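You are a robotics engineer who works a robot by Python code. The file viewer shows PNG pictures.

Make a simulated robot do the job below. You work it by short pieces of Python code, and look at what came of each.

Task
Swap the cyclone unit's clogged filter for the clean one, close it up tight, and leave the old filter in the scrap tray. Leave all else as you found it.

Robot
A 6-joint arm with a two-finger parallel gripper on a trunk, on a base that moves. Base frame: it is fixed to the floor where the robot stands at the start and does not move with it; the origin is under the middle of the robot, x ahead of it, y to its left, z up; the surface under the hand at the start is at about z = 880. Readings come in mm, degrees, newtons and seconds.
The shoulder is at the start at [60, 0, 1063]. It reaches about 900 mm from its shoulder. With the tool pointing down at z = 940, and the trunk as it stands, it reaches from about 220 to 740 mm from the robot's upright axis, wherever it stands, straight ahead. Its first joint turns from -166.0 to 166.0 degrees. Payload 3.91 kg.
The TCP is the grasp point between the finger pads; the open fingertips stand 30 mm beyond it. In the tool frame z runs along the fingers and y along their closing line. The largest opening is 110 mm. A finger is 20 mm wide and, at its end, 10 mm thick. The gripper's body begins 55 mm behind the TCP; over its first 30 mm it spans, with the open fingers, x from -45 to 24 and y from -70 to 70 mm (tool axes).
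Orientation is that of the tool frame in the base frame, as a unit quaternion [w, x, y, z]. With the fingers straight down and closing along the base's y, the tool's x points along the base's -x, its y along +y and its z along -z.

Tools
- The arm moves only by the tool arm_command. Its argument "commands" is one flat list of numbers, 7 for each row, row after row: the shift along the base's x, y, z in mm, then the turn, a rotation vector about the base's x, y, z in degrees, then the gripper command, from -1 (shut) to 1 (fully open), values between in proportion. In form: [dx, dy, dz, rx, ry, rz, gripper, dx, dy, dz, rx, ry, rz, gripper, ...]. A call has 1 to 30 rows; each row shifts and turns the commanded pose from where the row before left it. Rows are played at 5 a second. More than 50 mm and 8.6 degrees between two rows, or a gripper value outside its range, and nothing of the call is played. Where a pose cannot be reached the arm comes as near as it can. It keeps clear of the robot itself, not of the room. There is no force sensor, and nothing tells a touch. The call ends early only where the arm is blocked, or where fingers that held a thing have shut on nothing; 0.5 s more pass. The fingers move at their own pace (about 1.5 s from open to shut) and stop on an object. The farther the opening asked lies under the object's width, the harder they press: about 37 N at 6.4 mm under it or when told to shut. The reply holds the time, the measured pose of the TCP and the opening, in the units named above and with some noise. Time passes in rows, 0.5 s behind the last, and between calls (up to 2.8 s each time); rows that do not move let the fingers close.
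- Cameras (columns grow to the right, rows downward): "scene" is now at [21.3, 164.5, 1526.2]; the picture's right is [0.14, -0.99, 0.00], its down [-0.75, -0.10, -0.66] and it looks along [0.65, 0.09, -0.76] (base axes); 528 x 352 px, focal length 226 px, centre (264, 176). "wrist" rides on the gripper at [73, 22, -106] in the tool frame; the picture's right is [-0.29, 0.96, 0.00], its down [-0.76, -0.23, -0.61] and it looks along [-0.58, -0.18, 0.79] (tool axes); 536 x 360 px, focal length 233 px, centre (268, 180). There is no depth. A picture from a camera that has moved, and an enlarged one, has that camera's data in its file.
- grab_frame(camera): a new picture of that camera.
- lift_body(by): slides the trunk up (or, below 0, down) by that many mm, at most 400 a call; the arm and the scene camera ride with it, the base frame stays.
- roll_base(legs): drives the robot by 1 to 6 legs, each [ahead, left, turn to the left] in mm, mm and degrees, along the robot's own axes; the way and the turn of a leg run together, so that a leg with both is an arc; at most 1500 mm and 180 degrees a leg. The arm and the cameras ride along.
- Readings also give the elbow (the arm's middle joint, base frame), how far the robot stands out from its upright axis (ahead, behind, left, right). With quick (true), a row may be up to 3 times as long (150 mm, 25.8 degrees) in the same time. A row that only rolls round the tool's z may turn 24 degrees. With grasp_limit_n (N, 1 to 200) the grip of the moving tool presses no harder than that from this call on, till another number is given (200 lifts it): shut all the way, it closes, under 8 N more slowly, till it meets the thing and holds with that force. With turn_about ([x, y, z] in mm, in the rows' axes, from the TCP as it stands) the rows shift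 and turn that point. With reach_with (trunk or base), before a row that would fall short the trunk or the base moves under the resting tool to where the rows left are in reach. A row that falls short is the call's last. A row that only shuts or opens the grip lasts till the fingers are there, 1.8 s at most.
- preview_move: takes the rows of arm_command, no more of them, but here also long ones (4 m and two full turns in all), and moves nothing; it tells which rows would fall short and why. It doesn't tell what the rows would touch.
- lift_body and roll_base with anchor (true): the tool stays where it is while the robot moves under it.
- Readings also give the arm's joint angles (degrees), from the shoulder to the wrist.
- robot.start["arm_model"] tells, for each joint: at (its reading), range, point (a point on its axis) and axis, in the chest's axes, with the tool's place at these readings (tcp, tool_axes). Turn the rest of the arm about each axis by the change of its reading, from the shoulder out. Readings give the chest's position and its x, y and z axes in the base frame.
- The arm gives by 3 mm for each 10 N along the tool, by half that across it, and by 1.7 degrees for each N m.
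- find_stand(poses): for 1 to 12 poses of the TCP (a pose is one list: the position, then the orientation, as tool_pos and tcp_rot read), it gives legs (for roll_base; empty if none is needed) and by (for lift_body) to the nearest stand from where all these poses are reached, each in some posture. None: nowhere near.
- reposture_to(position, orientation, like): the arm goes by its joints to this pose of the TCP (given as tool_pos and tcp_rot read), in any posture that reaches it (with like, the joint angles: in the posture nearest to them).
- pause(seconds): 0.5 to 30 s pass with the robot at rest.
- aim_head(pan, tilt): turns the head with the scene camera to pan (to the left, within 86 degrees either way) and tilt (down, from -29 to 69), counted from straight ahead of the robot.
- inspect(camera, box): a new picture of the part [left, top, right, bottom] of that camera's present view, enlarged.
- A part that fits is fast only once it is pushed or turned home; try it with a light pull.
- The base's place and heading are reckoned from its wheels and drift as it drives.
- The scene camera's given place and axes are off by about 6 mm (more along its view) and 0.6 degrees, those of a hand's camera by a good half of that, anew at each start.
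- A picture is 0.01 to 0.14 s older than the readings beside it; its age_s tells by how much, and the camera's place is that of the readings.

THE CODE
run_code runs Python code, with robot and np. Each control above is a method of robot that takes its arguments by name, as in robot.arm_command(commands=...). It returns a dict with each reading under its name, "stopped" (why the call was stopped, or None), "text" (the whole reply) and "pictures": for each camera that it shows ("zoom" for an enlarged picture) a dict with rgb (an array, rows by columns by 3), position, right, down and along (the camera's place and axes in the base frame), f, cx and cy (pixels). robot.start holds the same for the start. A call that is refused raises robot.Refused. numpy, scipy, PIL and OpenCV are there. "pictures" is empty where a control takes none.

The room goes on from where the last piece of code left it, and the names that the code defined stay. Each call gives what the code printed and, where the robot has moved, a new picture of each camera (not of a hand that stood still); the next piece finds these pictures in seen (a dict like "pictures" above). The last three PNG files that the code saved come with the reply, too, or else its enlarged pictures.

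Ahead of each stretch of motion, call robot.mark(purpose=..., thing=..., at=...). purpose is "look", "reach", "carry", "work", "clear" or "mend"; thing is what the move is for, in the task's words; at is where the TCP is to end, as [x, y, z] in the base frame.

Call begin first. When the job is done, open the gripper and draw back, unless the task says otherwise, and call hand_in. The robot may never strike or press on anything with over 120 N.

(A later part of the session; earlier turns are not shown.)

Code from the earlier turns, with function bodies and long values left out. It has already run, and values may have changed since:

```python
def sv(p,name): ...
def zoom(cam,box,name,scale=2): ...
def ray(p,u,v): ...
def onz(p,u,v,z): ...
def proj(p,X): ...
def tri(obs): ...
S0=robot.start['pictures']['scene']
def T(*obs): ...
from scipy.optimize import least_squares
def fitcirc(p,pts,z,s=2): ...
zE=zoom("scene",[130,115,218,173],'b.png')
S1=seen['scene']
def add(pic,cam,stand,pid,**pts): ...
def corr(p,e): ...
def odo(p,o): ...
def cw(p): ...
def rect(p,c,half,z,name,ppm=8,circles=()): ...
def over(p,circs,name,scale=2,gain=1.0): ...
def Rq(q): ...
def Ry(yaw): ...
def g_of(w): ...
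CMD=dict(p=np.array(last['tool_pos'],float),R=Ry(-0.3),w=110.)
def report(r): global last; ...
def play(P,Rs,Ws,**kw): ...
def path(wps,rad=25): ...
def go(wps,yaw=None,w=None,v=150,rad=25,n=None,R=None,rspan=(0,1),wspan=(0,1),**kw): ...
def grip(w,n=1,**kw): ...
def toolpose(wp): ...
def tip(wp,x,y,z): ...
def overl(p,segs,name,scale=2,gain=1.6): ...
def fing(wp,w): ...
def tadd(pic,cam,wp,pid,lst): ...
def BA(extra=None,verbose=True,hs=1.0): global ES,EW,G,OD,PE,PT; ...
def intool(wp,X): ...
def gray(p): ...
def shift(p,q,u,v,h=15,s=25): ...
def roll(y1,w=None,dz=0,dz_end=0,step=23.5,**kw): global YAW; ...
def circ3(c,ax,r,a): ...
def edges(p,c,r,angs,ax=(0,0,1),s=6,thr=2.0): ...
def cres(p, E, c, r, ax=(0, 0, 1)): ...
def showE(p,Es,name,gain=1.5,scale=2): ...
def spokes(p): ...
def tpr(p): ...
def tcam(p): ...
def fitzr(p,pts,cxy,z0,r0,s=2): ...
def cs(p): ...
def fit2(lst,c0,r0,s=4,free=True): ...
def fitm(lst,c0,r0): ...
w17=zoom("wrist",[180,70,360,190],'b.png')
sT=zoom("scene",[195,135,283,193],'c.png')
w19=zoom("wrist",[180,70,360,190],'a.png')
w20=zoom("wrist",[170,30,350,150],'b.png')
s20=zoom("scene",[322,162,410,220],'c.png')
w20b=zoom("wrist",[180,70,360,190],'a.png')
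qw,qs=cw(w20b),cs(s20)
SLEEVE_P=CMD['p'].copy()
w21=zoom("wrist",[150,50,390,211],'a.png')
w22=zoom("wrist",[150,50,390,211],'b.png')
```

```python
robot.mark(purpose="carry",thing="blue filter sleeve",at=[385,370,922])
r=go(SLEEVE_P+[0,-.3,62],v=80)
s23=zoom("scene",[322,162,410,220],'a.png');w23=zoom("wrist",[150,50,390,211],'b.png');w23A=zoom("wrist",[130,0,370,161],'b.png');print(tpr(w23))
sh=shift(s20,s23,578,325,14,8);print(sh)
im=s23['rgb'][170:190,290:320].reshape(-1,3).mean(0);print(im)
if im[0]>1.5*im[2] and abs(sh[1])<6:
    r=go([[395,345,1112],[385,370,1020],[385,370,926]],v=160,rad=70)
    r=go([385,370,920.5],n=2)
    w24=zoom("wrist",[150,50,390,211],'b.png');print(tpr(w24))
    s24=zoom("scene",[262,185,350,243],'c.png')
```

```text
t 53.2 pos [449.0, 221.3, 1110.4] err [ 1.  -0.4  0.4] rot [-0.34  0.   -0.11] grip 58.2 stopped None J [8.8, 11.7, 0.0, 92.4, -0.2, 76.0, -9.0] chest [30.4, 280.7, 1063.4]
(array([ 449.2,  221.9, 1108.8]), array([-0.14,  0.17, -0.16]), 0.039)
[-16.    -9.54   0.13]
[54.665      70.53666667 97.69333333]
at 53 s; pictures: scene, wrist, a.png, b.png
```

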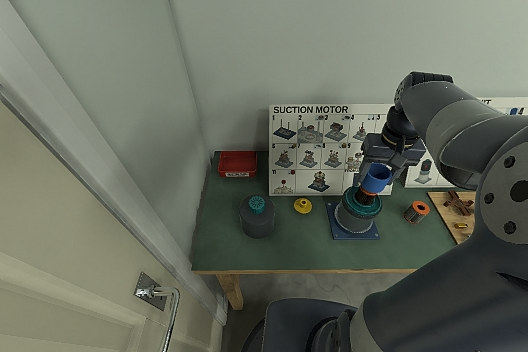

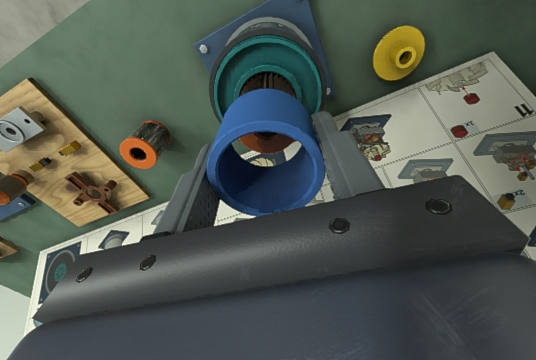

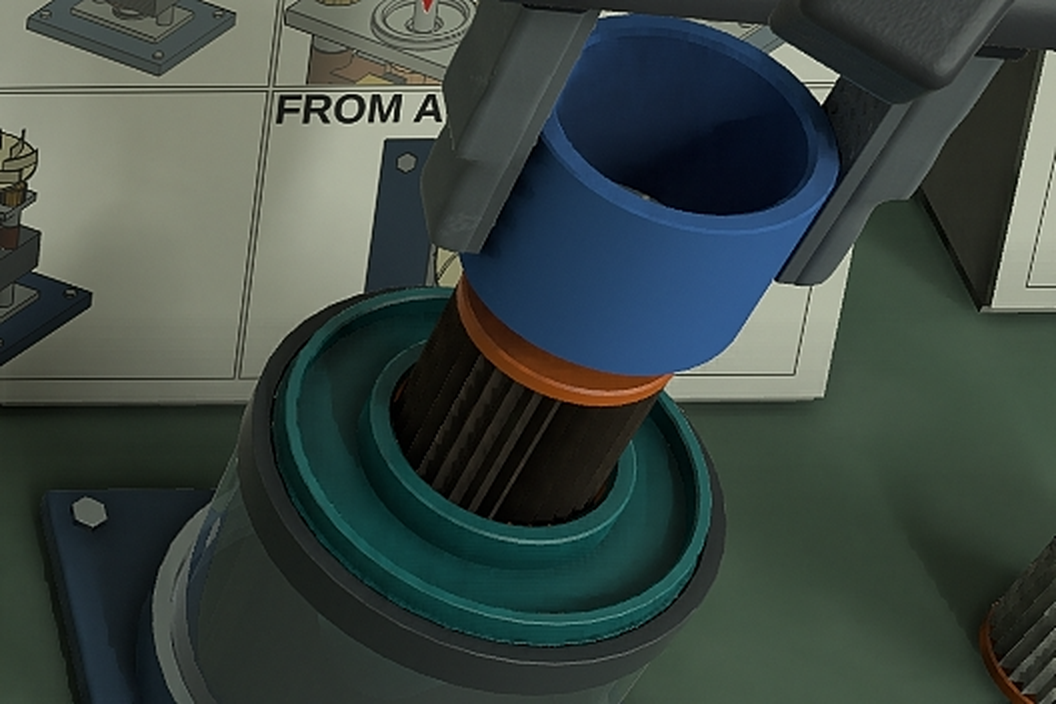

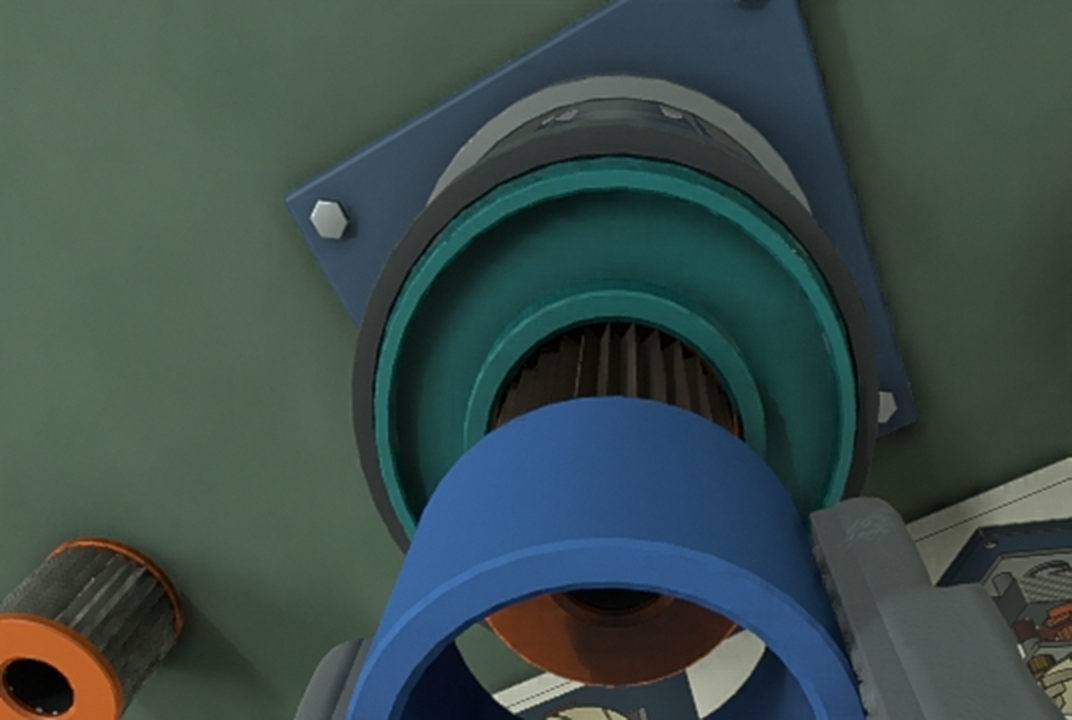

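```python
robot.mark(purpose="carry",thing="blue filter sleeve",at=[385,370,922])
r=go([[395,345,1112],[385,370,1020],[385,370,926]],v=160,rad=70)
r=go([385,370,920.5],n=2)
w24=zoom("wrist",[150,50,390,211],'b.png');print(tpr(w24))
s24=zoom("scene",[262,185,350,243],'c.png')
q=cs(sT)
for z in (905,910,915):
    print(z,[onz(q,u/2,v/2,z).round(0) for u,v in [(278,438),(742,438),(744,196),(315,197)]])
print([onz(q,u/2,v/2,879.5).round(0) for u,v in [(297,510),(740,508),(237,198),(140,700),(890,194)]])
print('floor back',[onz(q,u/2,v/2,882).round(0) for u,v in [(340,268),(720,266)]])
q0=odo(corr(zE,ES+PE['s0']),OD)
print(T((q,368,459),(q0,327,535)),T((q,650,499),(q0,606,577)),T((q,237,198),(q0,301,306)))
S1c=cs(S1);S0c=odo(corr(S0,ES+PE['s0']),OD)
print('board TL',tri([(S1c,269.3,104.5),(S0c,185.3,93)]),'BL',tri([(S1c,269.3,196),(S0c,194.6,180.2)]))
```

```text
t 55.6 pos [385.4, 371.0, 927.1] err [0.4 1.  1.1] rot [-0.34  0.   -0.11] grip 58.2 stopped None J [-17.5, 23.3, 0.0, 116.9, -0.2, 40.0, 17.4] chest [30.4, 281.0, 1063.4]
t 56.4 pos [386.6, 369.9, 919.8] err [ 1.6 -0.1 -0.7] rot [-0.34  0.11 -0.11] grip 58.2 stopped None J [-17.4, 24.3, 0.0, 117.0, -0.1, 38.9, 17.2] chest [30.5, 281.0, 1063.4]
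(array([386. , 370.7, 920.3]), array([-0.08,  0.18, -0.12]), 0.041)
905 [array([580., 688., 905.]), array([598., 547., 905.]), array([704., 563., 905.]), array([686., 704., 905.])]
910 [array([576., 686., 910.]), array([594., 547., 910.]), array([699., 562., 910.]), array([681., 702., 910.])]
915 [array([571., 684., 915.]), array([589., 546., 915.]), array([694., 561., 915.]), array([676., 700., 915.])]
[array([573., 685., 880.]), array([591., 548., 880.]), array([708., 741., 880.]), array([496., 712., 880.]), array([739., 518., 880.])]
floor back [array([677., 697., 882.]), array([694., 570., 882.])]
(array([571.9, 657.6, 908.9]), array([0., 0.])) (array([582.2, 574.1, 890.4]), array([0.1, 0.1])) (array([706.9, 740.8, 880.8]), array([0.1, 0.1]))
board TL (array([ 657.45827223,  511.62652127, 1145.12172606]), [0.29414313324346464, 0.29414313324350544]) BL (array([504.07081457, 490.28744193, 890.15954011]), [0.48591841364447386, 0.48591841364416954])
at 56 s; pictures: scene, wrist, b.png, c.png
```

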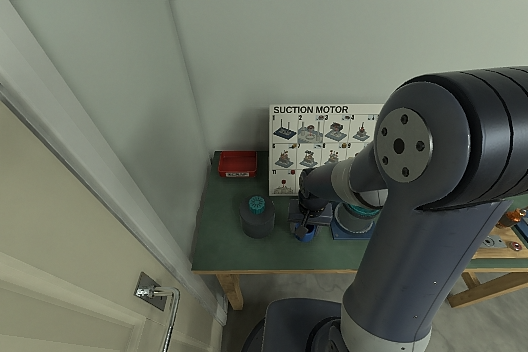

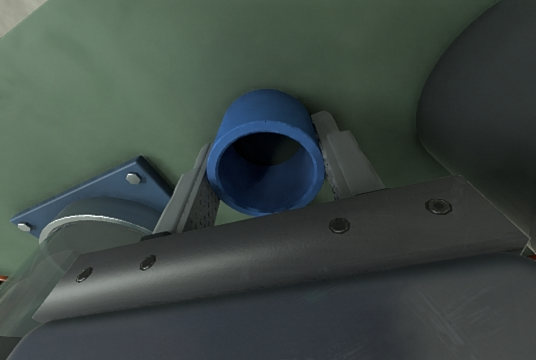

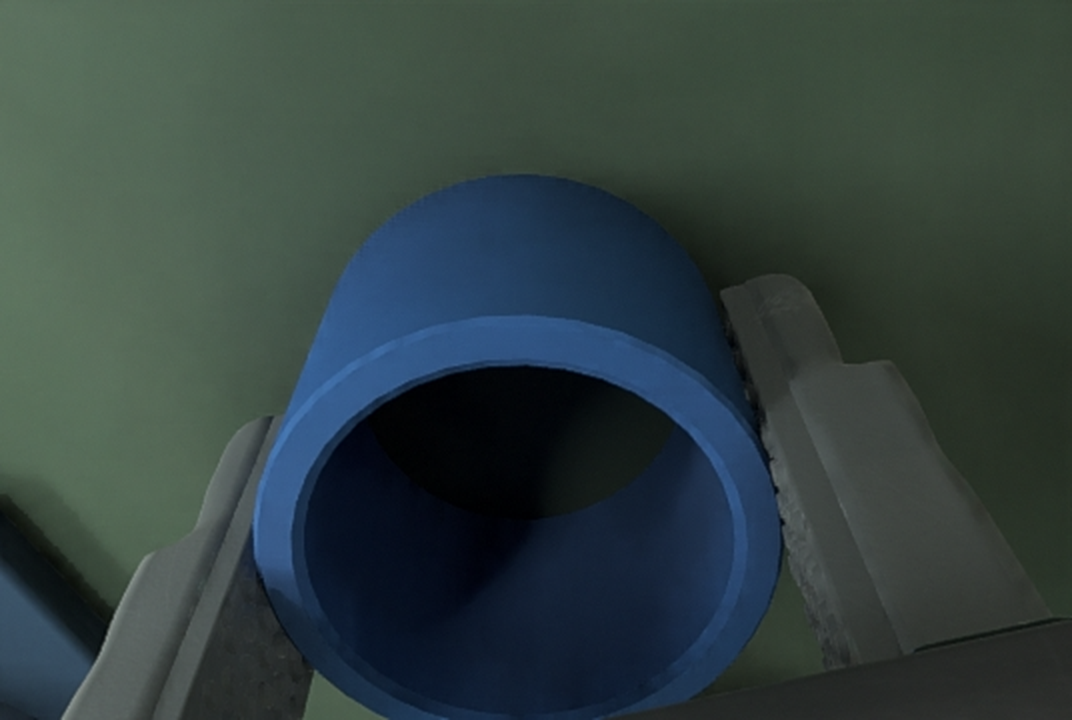

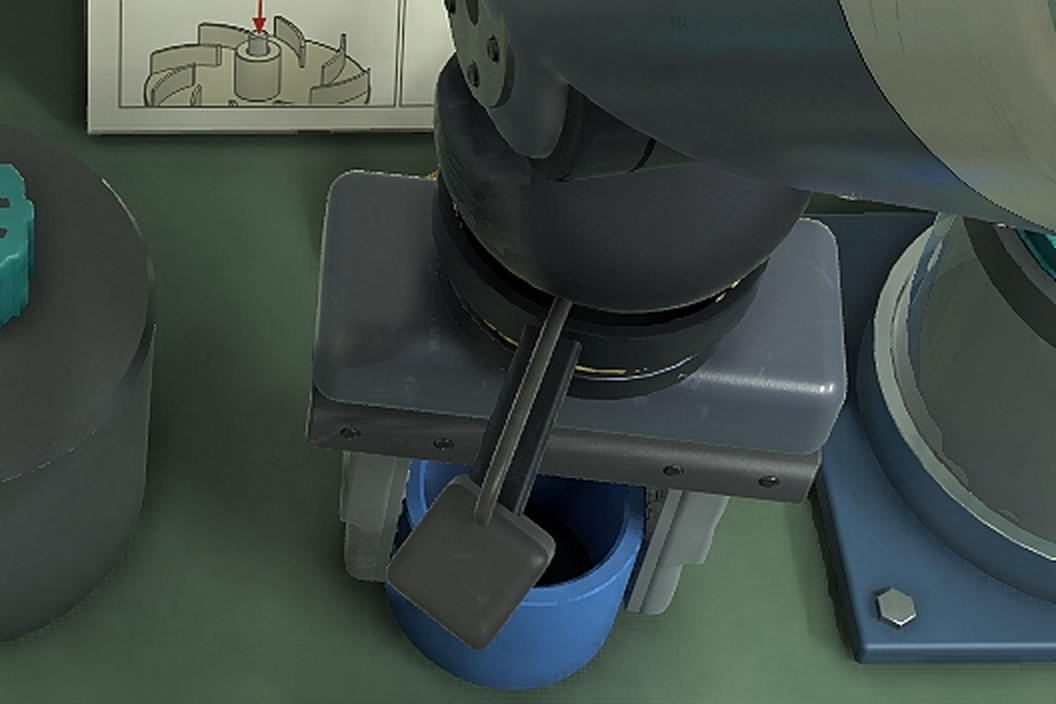

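```python
q=tcam(w24)
E1=edges(q,[0,0,42.5],29.7,np.r_[-35:70:3],s=6);E2=edges(q,[0,0,-4],29.7,np.r_[-80:-40:3,75:120:3],s=6)
f=least_squares(lambda x:np.r_[cres(q,E1,[x[0],x[1],x[2]],x[4]),cres(q,E2,[x[0],x[1],x[3]],x[4]),(x[0]+.5)/.1,x[1]/.1],[0,0,42,-4,29.7],loss='soft_l1');print(f.x.round(2),np.median(np.abs(f.fun)))
showE(q,[E1,E2],'a.png')
def tool_from_scene(p,uvs,wp):
    # tool position from the body screws in the scene picture, with the read orientation and a prior from the readings
    tp,tR=toolpose(wp);q=cs(p);ys=[G[5],G[4],-G[4],-G[5]]
    f=least_squares(lambda x:np.r_[np.concatenate([(proj(q,x+tR@[G[3],y,G[6]])-np.array(uv)/2)/.7 for y,uv in zip(ys,uvs) if uv]),(x-tp)/.6],tp)
    return f.x.round(1)
print(tool_from_scene(s24,[(350,432),(443,444),(673,470),(769,481)],w24))
```

```text
[-0.47 -0.19 40.79 -3.8  29.88] 0.22160468621480736
[386.  370.2 920.3]
at 56 s; pictures: a.png
```

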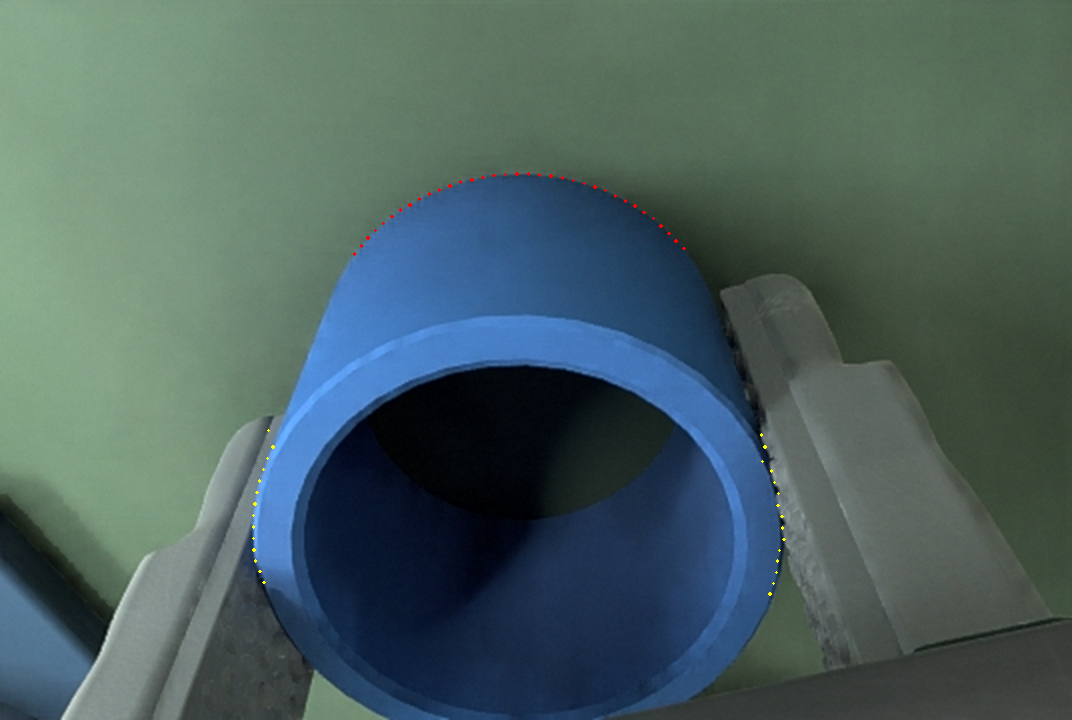

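```python
robot.mark(purpose="clear",thing="blue filter sleeve",at=[385,370,920])
r=play([[385,370,919.7]]*2,[CMD['R']]*2,[0,73])
SLEEVE_PARK=CMD['p'].copy()
w25=zoom("wrist",[150,50,390,211],'a.png');print(tpr(w25))
robot.mark(purpose="reach",thing="clogged filter",at=[448.5,222,1048])
r=go([[385,370,1050],[420,290,1112],[448,222,1112],[448,222,1048]],w=64,v=160,rad=35,wspan=(.3,.8))
w26=zoom("wrist",[150,50,390,211],'b.png');print(tpr(w26));s26=zoom("scene",[322,162,410,220],'c.png')
```

```text
t 57.2 pos [386.0, 369.8, 920.2] err [ 1.  -0.2  0.5] rot [-0.34  0.11 -0.11] grip 73.2 stopped None J [-17.4, 24.5, 0.0, 117.0, -0.2, 38.7, 17.3] chest [30.5, 281.0, 1063.4]
(array([386.2, 370.7, 920.2]), array([-0.18,  0.3 , -0.26]), 0.037)
t 60.0 pos [448.1, 223.4, 1047.2] err [ 0.1  1.4 -0.8] rot [ 0.   -0.23 -0.11] grip 65.0 stopped None J [8.8, 15.6, 0.0, 99.3, 0.1, 65.0, -9.1] chest [30.4, 280.7, 1063.4]
(array([ 447.6,  223.1, 1049.2]), array([-0.03, -0.07, -0.2 ]), 0.024)
at 60 s; pictures: scene, wrist, a.png, b.png, c.png
```

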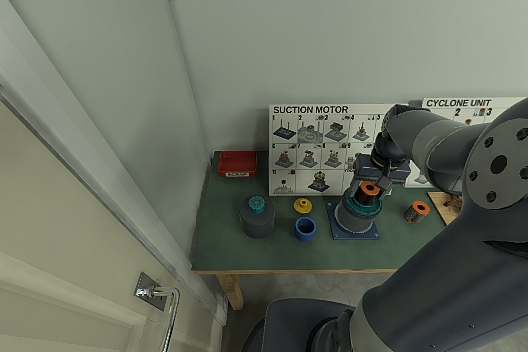

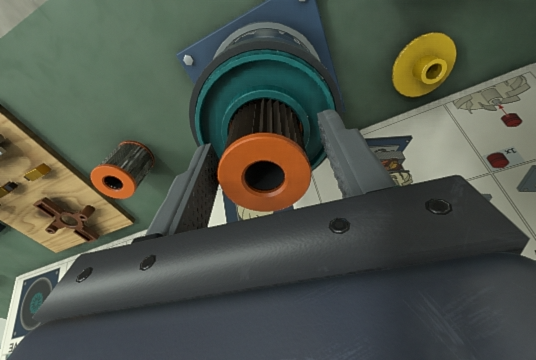

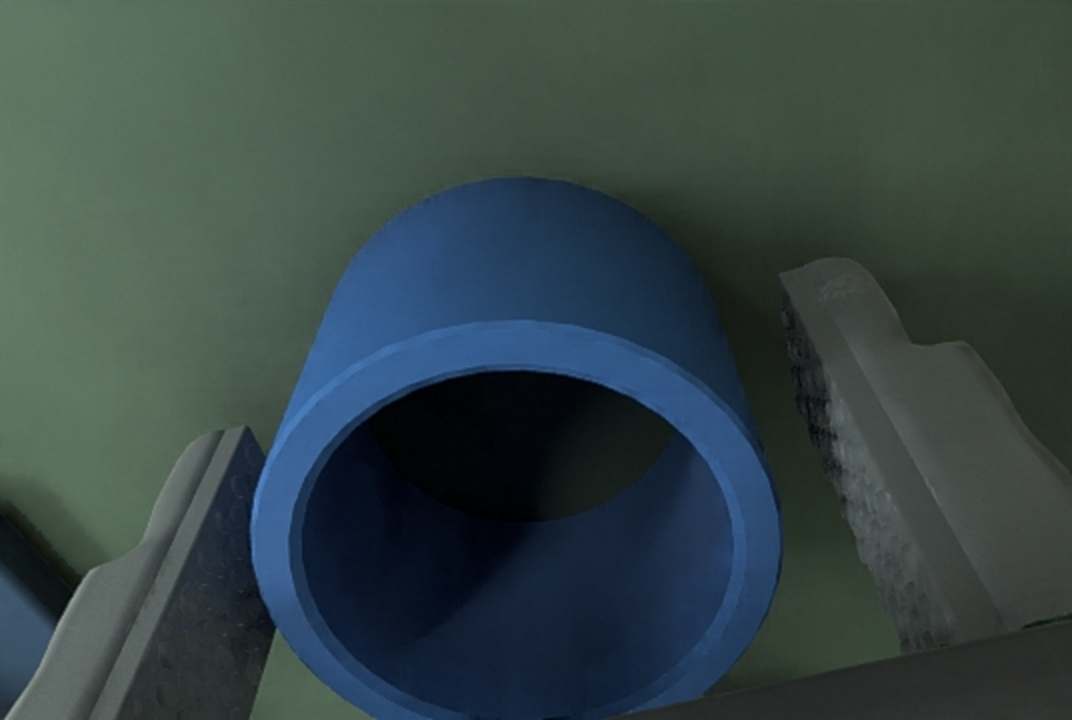

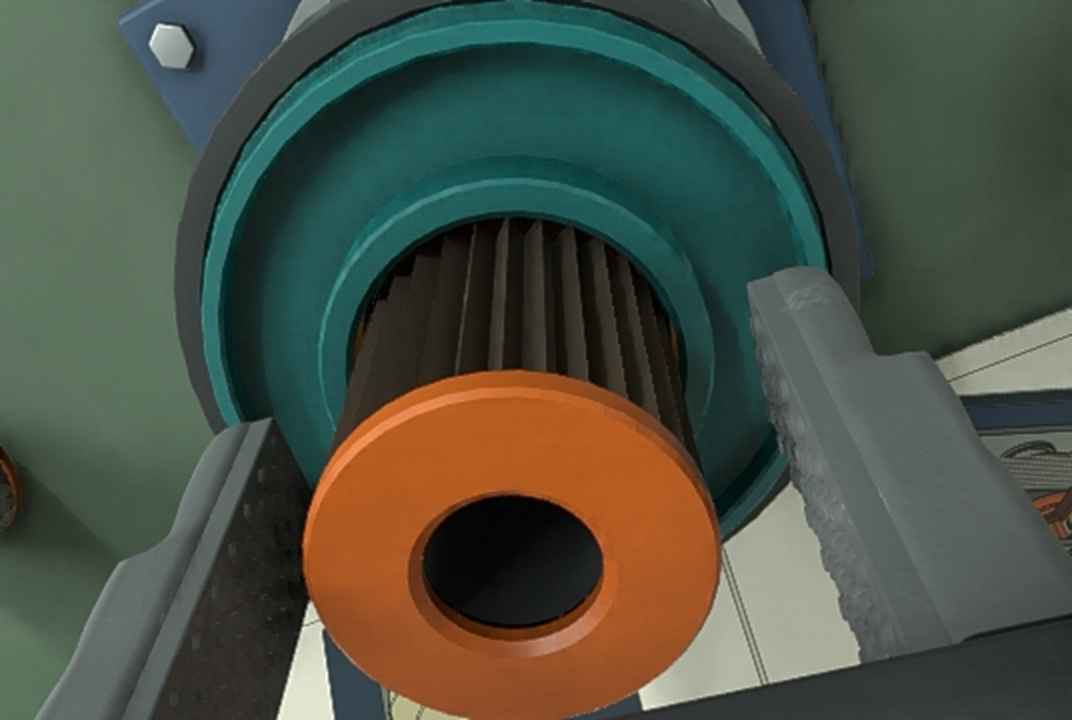

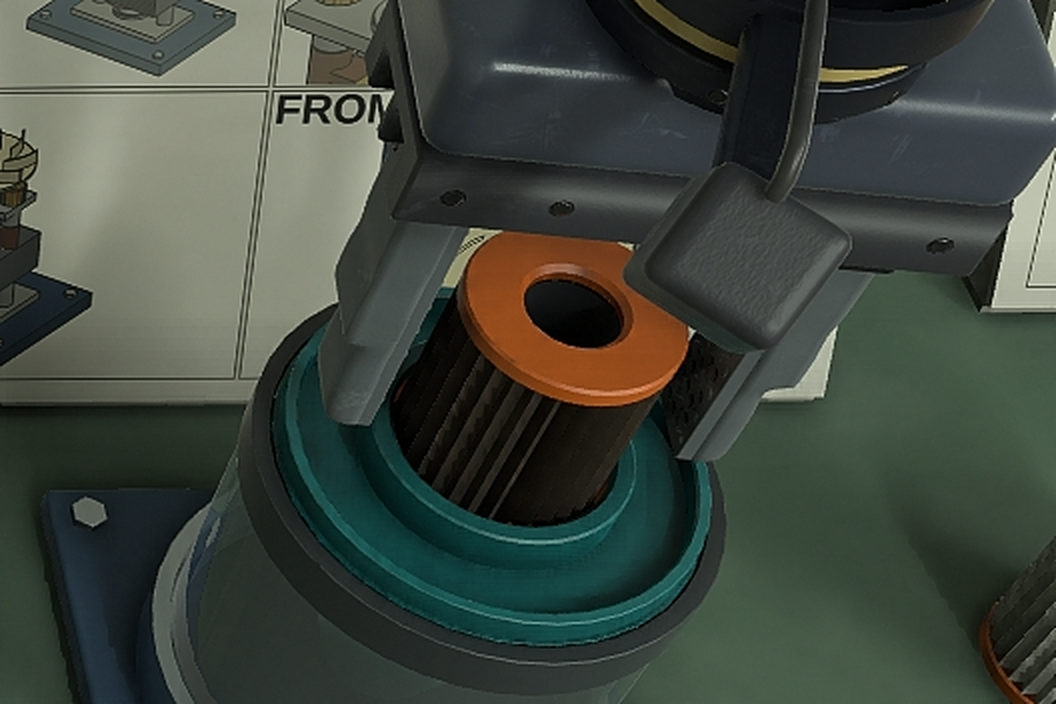

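```python
r=play([[448,221.7,1048]]*2,[CMD['R']]*2,[54,0])
FILT_P=CMD['p'].copy()
w27=zoom("wrist",[150,50,390,211],'a.png');print(tpr(w27));s27=zoom("scene",[322,162,410,220],'c.png')
robot.mark(purpose="work",thing="clogged filter",at=[448.5,222,1053])
for dz in (2,5):
    r=go(FILT_P+[0,0,dz],n=1)
    w28=zoom("wrist",[150,50,390,211],'b.png');print(dz,tpr(w28),'bolt',shift(w27,w28,176,46,14),'hole',shift(w27,w28,518,495,14))
s28=zoom("scene",[322,162,410,220],'c.png')
```

```text
t 61.7 pos [449.6, 223.0, 1048.4] err [1.6 1.3 0.4] rot [-0.23  0.   -0.11] grip 46.1 stopped None J [8.6, 15.7, 0.0, 99.0, -0.2, 65.3, -8.8] chest [30.3, 280.6, 1063.4]
(array([ 447.6,  222.4, 1048.3]), array([-0.07,  0.21, -0.18]), 0.049)
t 62.2 pos [448.4, 222.5, 1050.0] err [0.4 0.8 0. ] rot [-0.11 -0.11 -0.11] grip 46.1 stopped None J [8.8, 15.5, 0.0, 99.0, -0.1, 65.5, -9.0] chest [30.4, 280.7, 1063.4]
2 (array([ 448.1,  222.4, 1050.4]), array([-0.08,  0.06, -0.2 ]), 0.047) bolt [5.56 0.14 0.99] hole [ 0.13 -0.    1.  ]
t 62.8 pos [450.1, 222.9, 1053.0] err [2.1 1.2 0. ] rot [-0.11 -0.11 -0.11] grip 46.1 stopped None J [8.7, 15.3, 0.0, 98.5, -0.1, 66.2, -8.9] chest [30.4, 280.7, 1063.4]
5 (array([ 449.1,  224.5, 1053.4]), array([-0.1 ,  0.15, -0.12]), 0.044) bolt [ 6.23 -5.89  0.99] hole [ 0.16 -0.05  1.  ]
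at 63 s; pictures: scene, wrist, a.png, b.png, c.png
```

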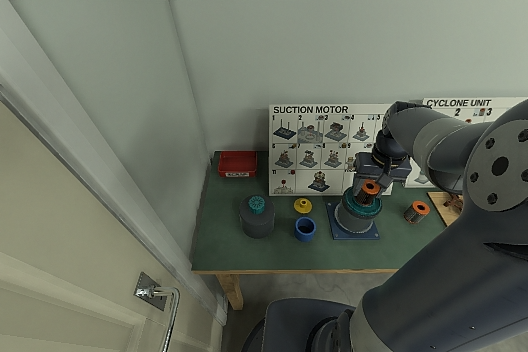

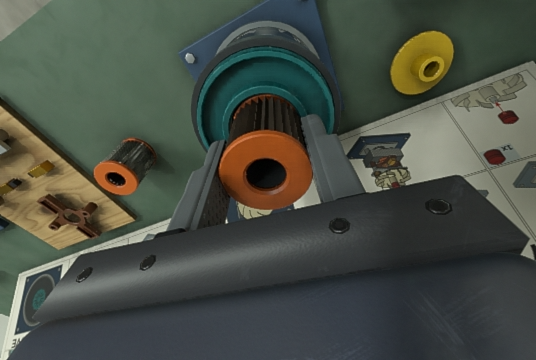

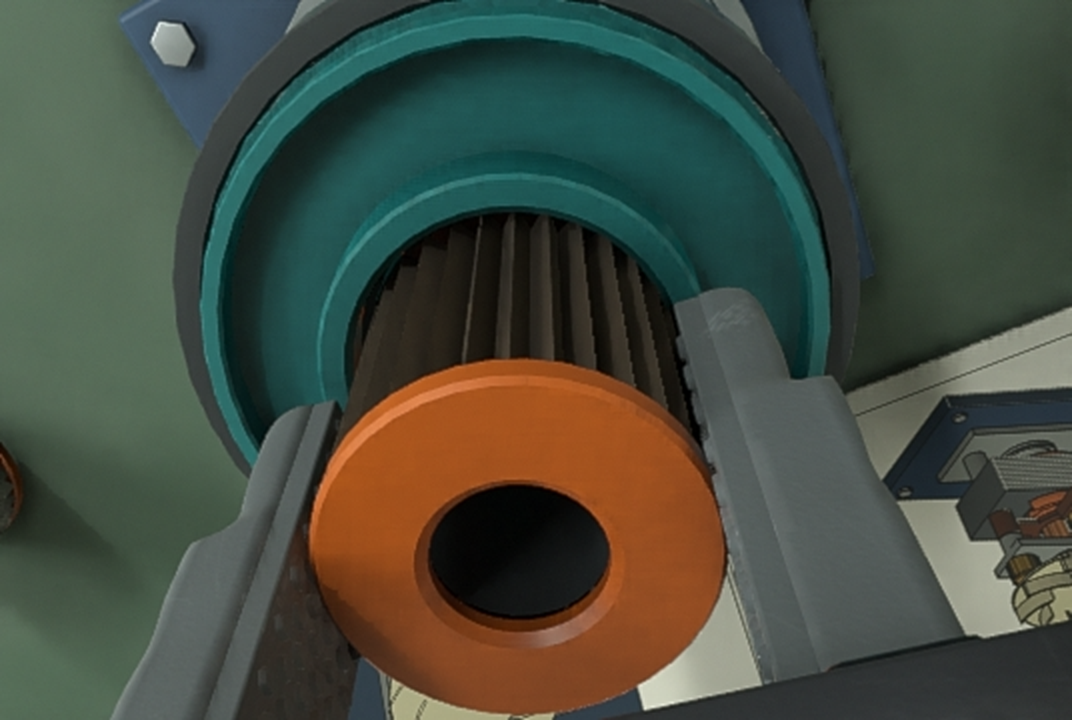

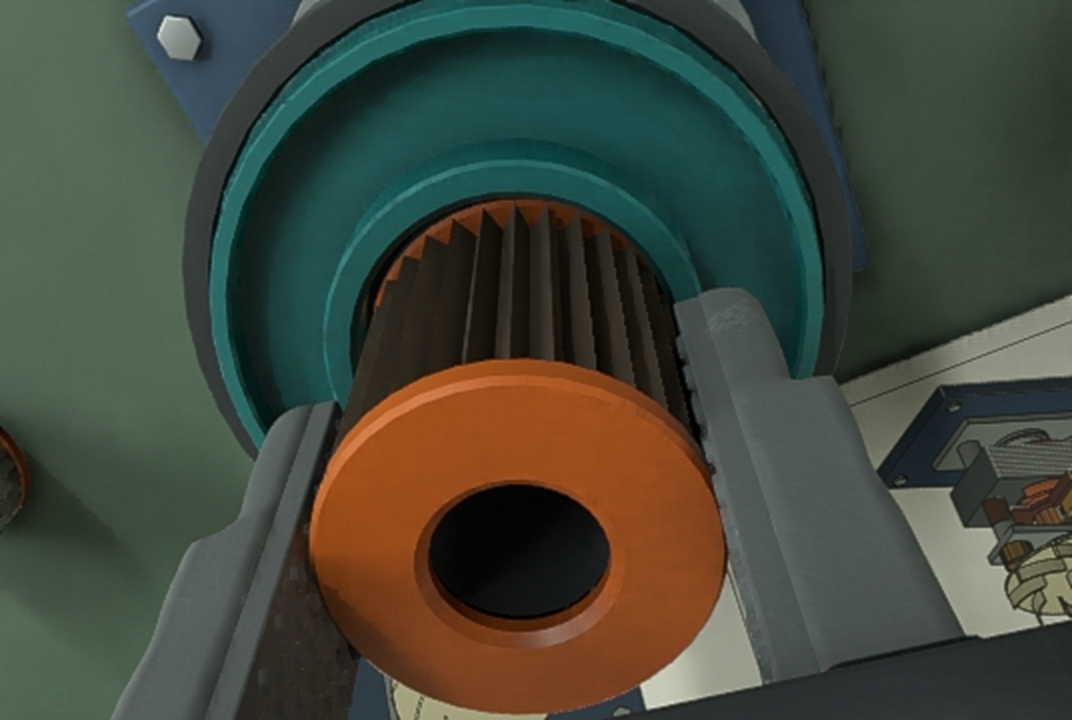

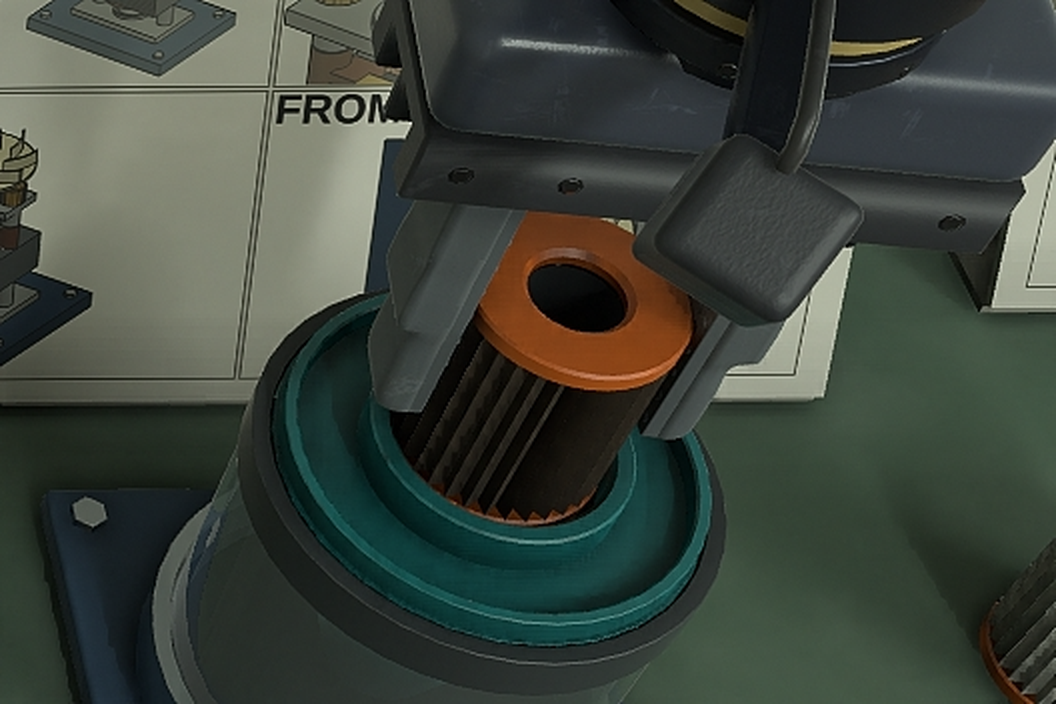

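```python
WP=[[448,221.7,1092],[462,400,1092],[510,590,1088],[620,622,1045],[620,622,945]]
r=go(WP,yaw=8,v=190,rad=22,rspan=(.15,.8),preview=True)
def path(wps,rad=25):
    pts=[CMD['p']]+[np.asarray(w,float) for w in wps];out=[pts[0]]
    rads=np.broadcast_to(rad,(max(len(pts)-2,0),))
    for i in range(1,len(pts)-1):
        a,b,c=pts[i-1:i+2];la=np.linalg.norm(b-a);lc=np.linalg.norm(c-b);rr=rads[i-1]
        A=b+(a-b)/la*min(rr,la/2);C=b+(c-b)/lc*min(rr,lc/2)
        for t in np.linspace(0,1,12):out.append((1-t)**2*A+2*t*(1-t)*b+t*t*C)
    out.append(pts[-1]);out=np.array(out)
    s=np.r_[0,np.cumsum(np.linalg.norm(np.diff(out,axis=0),axis=1))]
    return out,s
print(path(WP,[60,80,60,45])[0][::3].round(0))
```

```text
every row is in reach
[[ 448.  222. 1053.]
 [ 448.  224. 1079.]
 [ 449.  234. 1086.]
 [ 450.  253. 1091.]
 [ 453.  282. 1092.]
 [ 458.  349. 1092.]
 [ 464.  392. 1092.]
 [ 472.  435. 1091.]
 [ 482.  478. 1090.]
 [ 502.  552. 1088.]
 [ 517.  576. 1084.]
 [ 537.  594. 1077.]
 [ 564.  606. 1067.]
 [ 593.  614. 1054.]
 [ 608.  618. 1040.]
 [ 617.  621. 1022.]
 [ 620.  622. 1000.]]
at 63 s; pictures: scene, wrist
```

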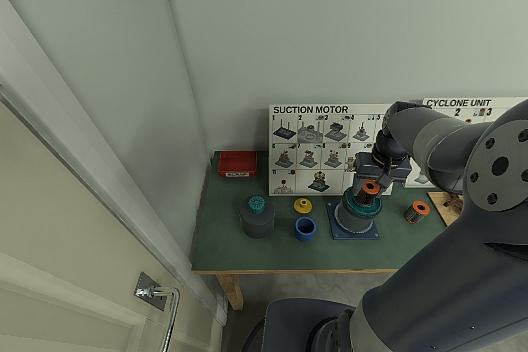

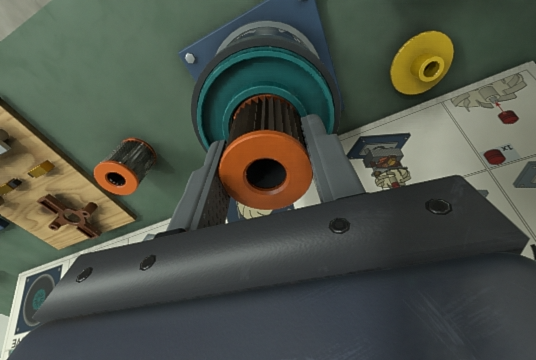

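```python
robot.mark(purpose="carry",thing="clogged filter",at=[620,622,934])
WP[-1]=[620,622,978]
r=go(WP,yaw=8,v=160,rad=[60,80,60,45],rspan=(.15,.8))
w29=zoom("wrist",[100,0,440,228],'b.png');print(tpr(w29));s29=zoom("scene",[180,95,312,183],'c.png')
```

```text
t 67.3 pos [620.5, 621.8, 977.5] err [ 0.5 -0.2 -0.5] rot [0.11 0.11 7.8 ] grip 46.1 stopped None J [-33.1, 60.6, 0.0, 38.6, 0.1, 80.7, 25.0] chest [31.9, 282.2, 1062.3]
(array([620.6, 622.1, 978.6]), array([0.05, 0.12, 7.66]), 0.023)
at 67 s; pictures: scene, wrist, b.png, c.png
```

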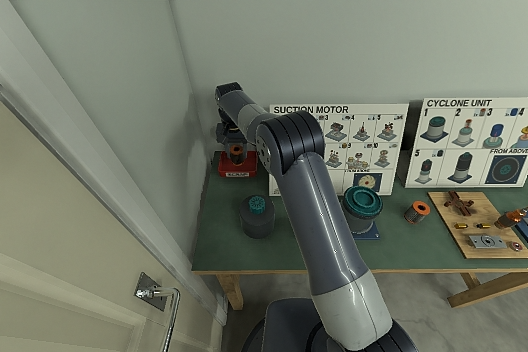

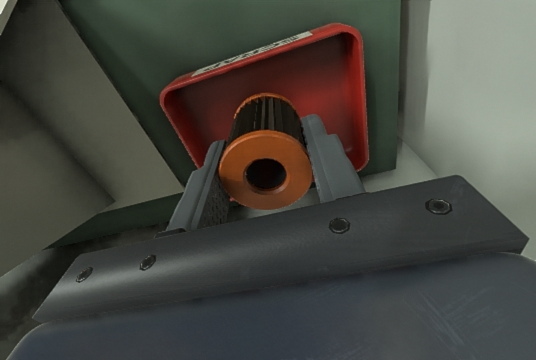

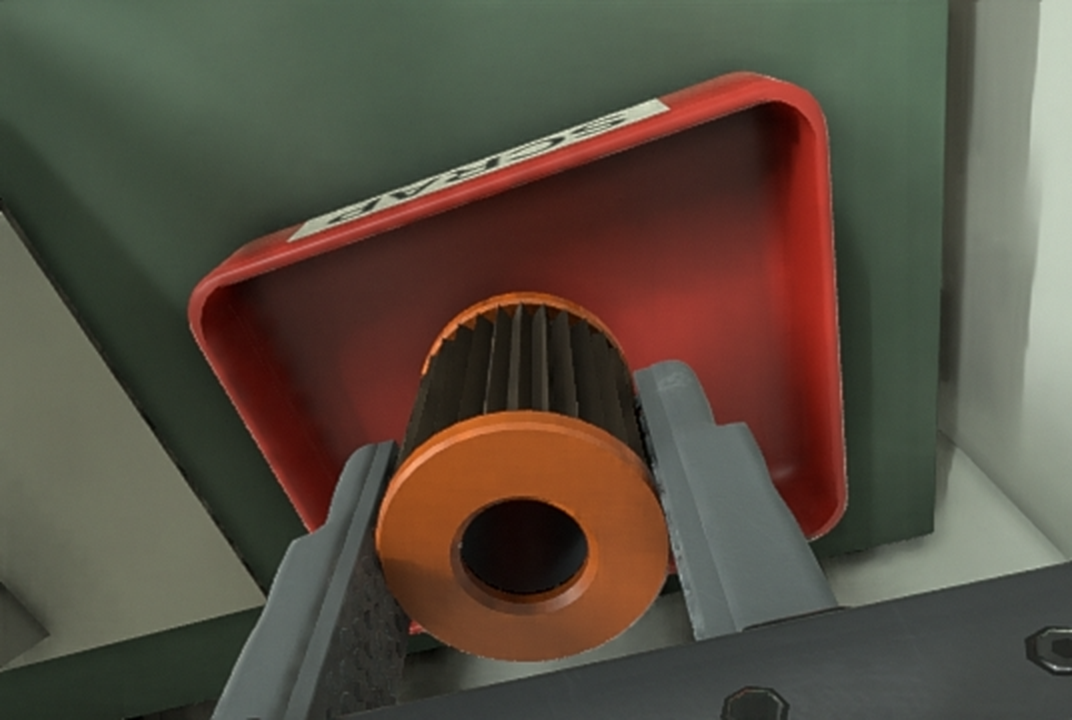

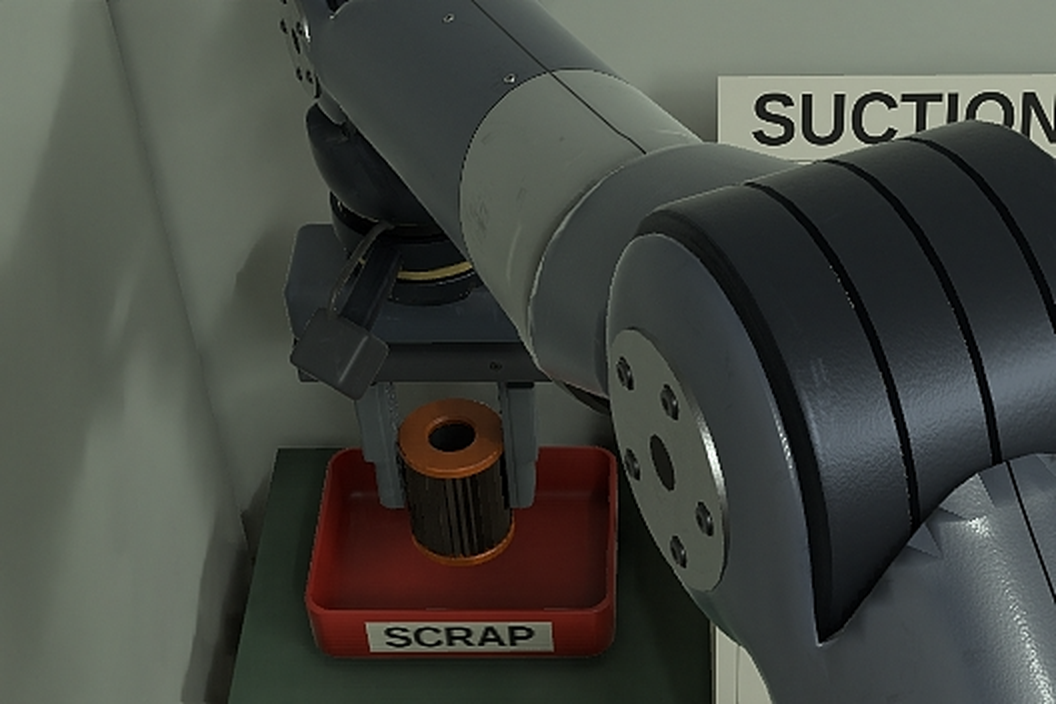

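```python
s30=zoom("scene",[322,172,410,230],'a.png');s30f=zoom("scene",[375,182,463,240],'b.png');zoom("scene",[400,92,528,190],'b.png')
print(T((cw(w29),668,109),(cs(sT),368,459)))
r=go([622,622,938],v=70)
for z in (933,929):
    r=go([622,622,z],n=2)
    wa=zoom("wrist",[100,0,440,228],'c.png');e=(r['tool_pos'][2]+toolpose(wa)[0][2])/2-z;print(z,round(e,1))
    if e>.9:break
```

```text
(array([572.1, 658.1, 908.4]), array([0.4, 0.4]))
t 68.3 pos [620.7, 622.1, 937.5] err [-1.3  0.1 -0.5] rot [0.   0.11 7.8 ] grip 46.1 stopped None J [-33.1, 63.1, 0.0, 40.8, 0.1, 76.1, 24.9] chest [32.0, 282.3, 1062.3]
t 69.0 pos [622.5, 623.3, 936.0] err [0.5 1.3 3. ] rot [0.  0.  7.8] grip 46.1 stopped None J [-33.1, 63.5, 0.0, 40.4, 0.0, 76.1, 25.1] chest [31.4, 282.0, 1062.4]
933 3.7
at 69 s; pictures: scene, wrist, a.png, b.png, c.png
```

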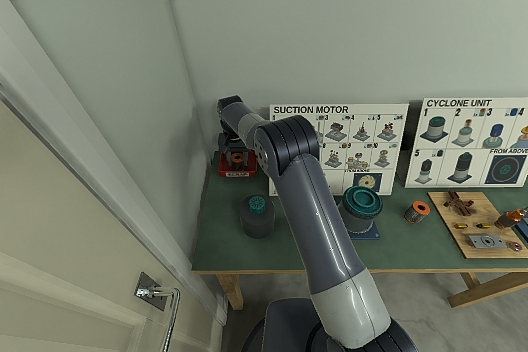

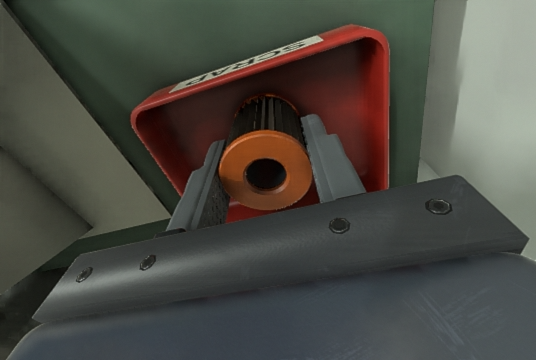

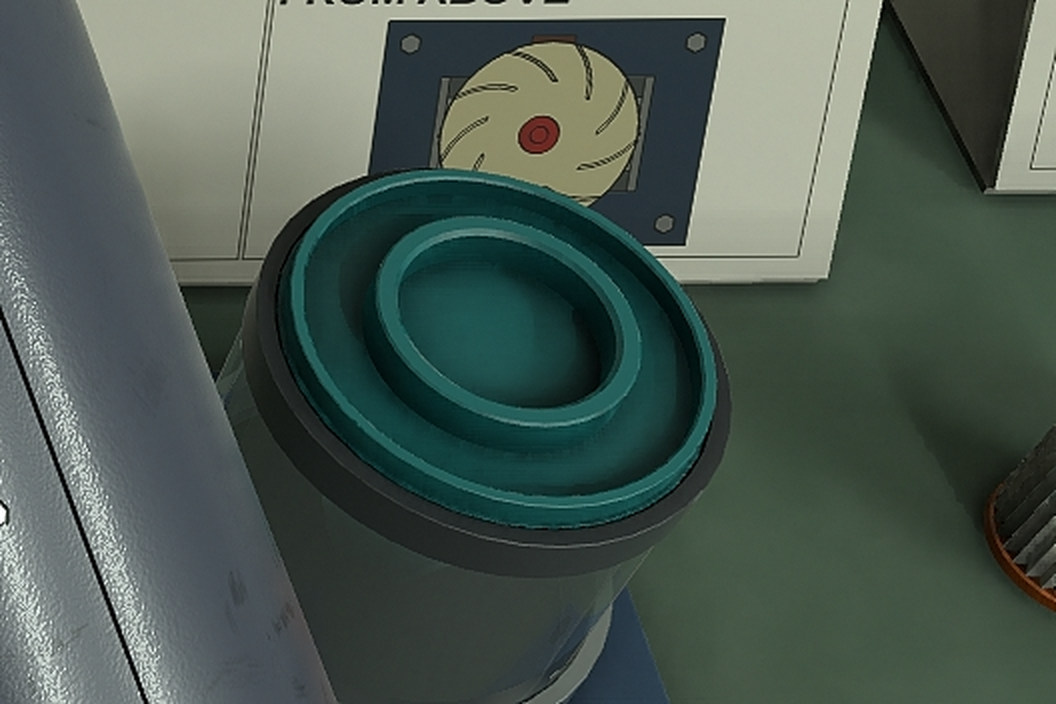

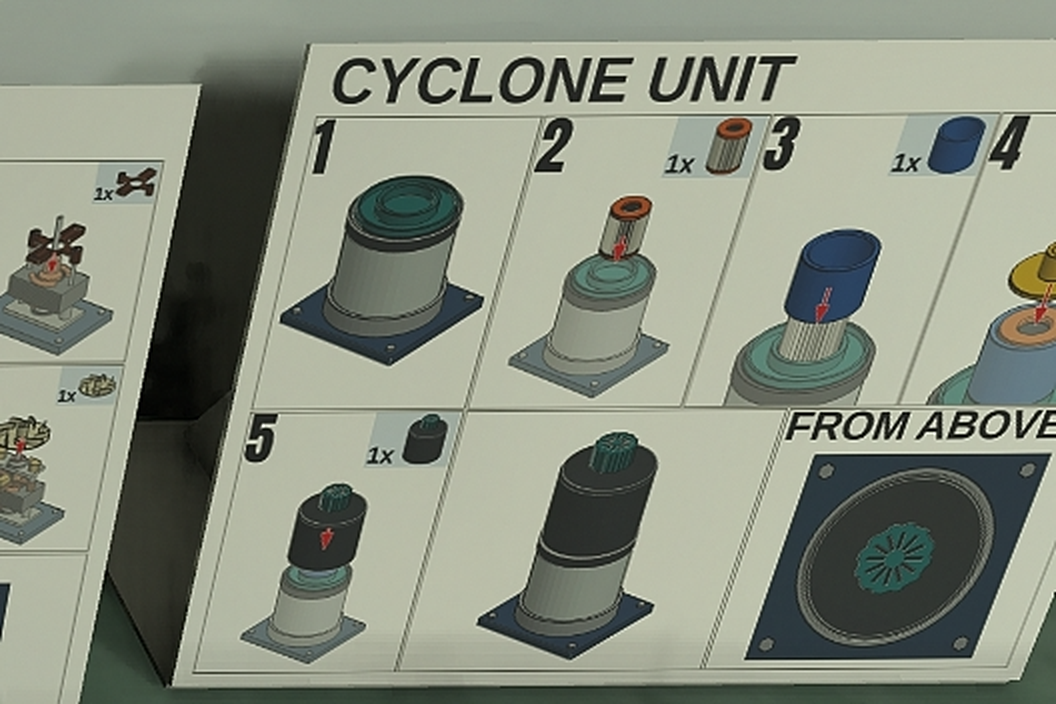

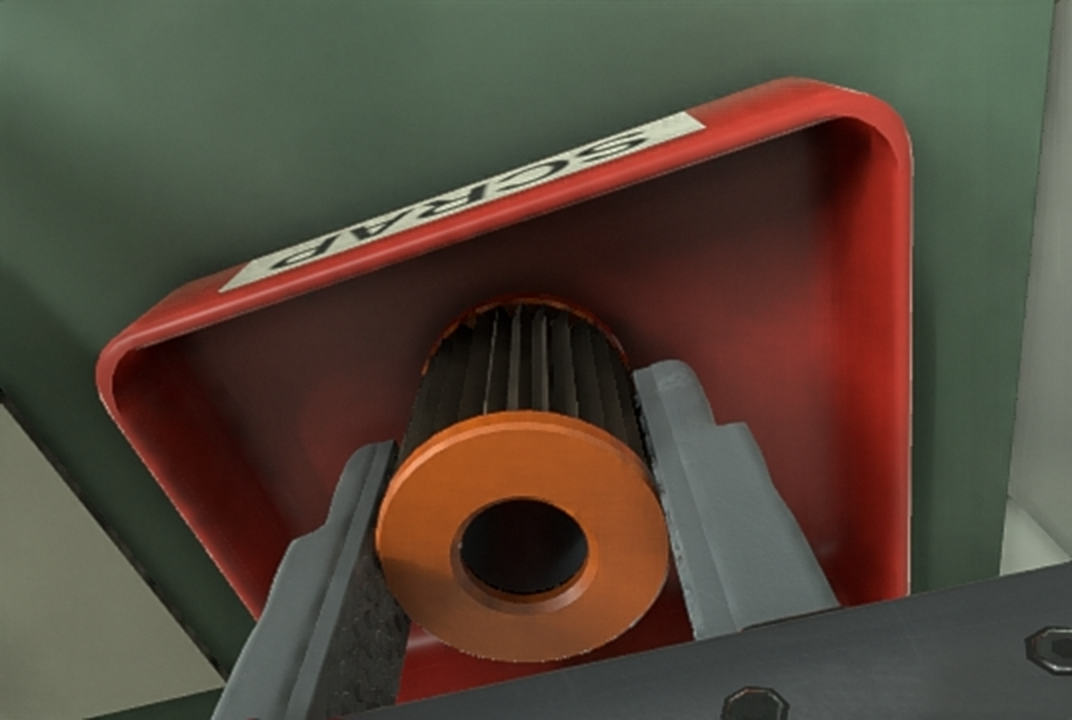

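```python
robot.mark(purpose="clear",thing="clogged filter",at=[622,622,936])
r=play([[622,622,935.5]]*2,[CMD['R']]*2,[0,66])
robot.mark(purpose="reach",thing="clean filter",at=[486.5,26,932])
r=go([[622,622,1045],[510,590,1082],[460,400,1082],[460,150,1078],[486,25.6,1050],[486,25.6,976]],yaw=0,v=180,rad=[45,60,80,60,40],rspan=(.2,.8))
w31=zoom("wrist",[180,70,360,190],'b.png');print(tpr(w31));s31=zoom("scene",[195,135,283,193],'c.png')
```

```text
t 69.7 pos [622.4, 622.5, 936.8] err [0.4 0.5 1.3] rot [-0.11  0.11  7.68] grip 66.0 stopped None J [-33.2, 63.5, 0.0, 40.4, -0.1, 76.1, 25.1] chest [31.9, 282.2, 1062.2]
t 75.4 pos [485.7, 27.5, 975.5] err [-0.3  1.9 -0.5] rot [0.   0.23 0.23] grip 66.0 stopped None J [32.2, 36.4, 0.0, 83.4, 0.0, 60.2, -32.8] chest [30.3, 280.3, 1062.7]
(array([485.6,  26.5, 975.6]), array([-0.01,  0.17,  0.15]), 0.018)
at 75 s; pictures: scene, wrist, b.png, c.png
```

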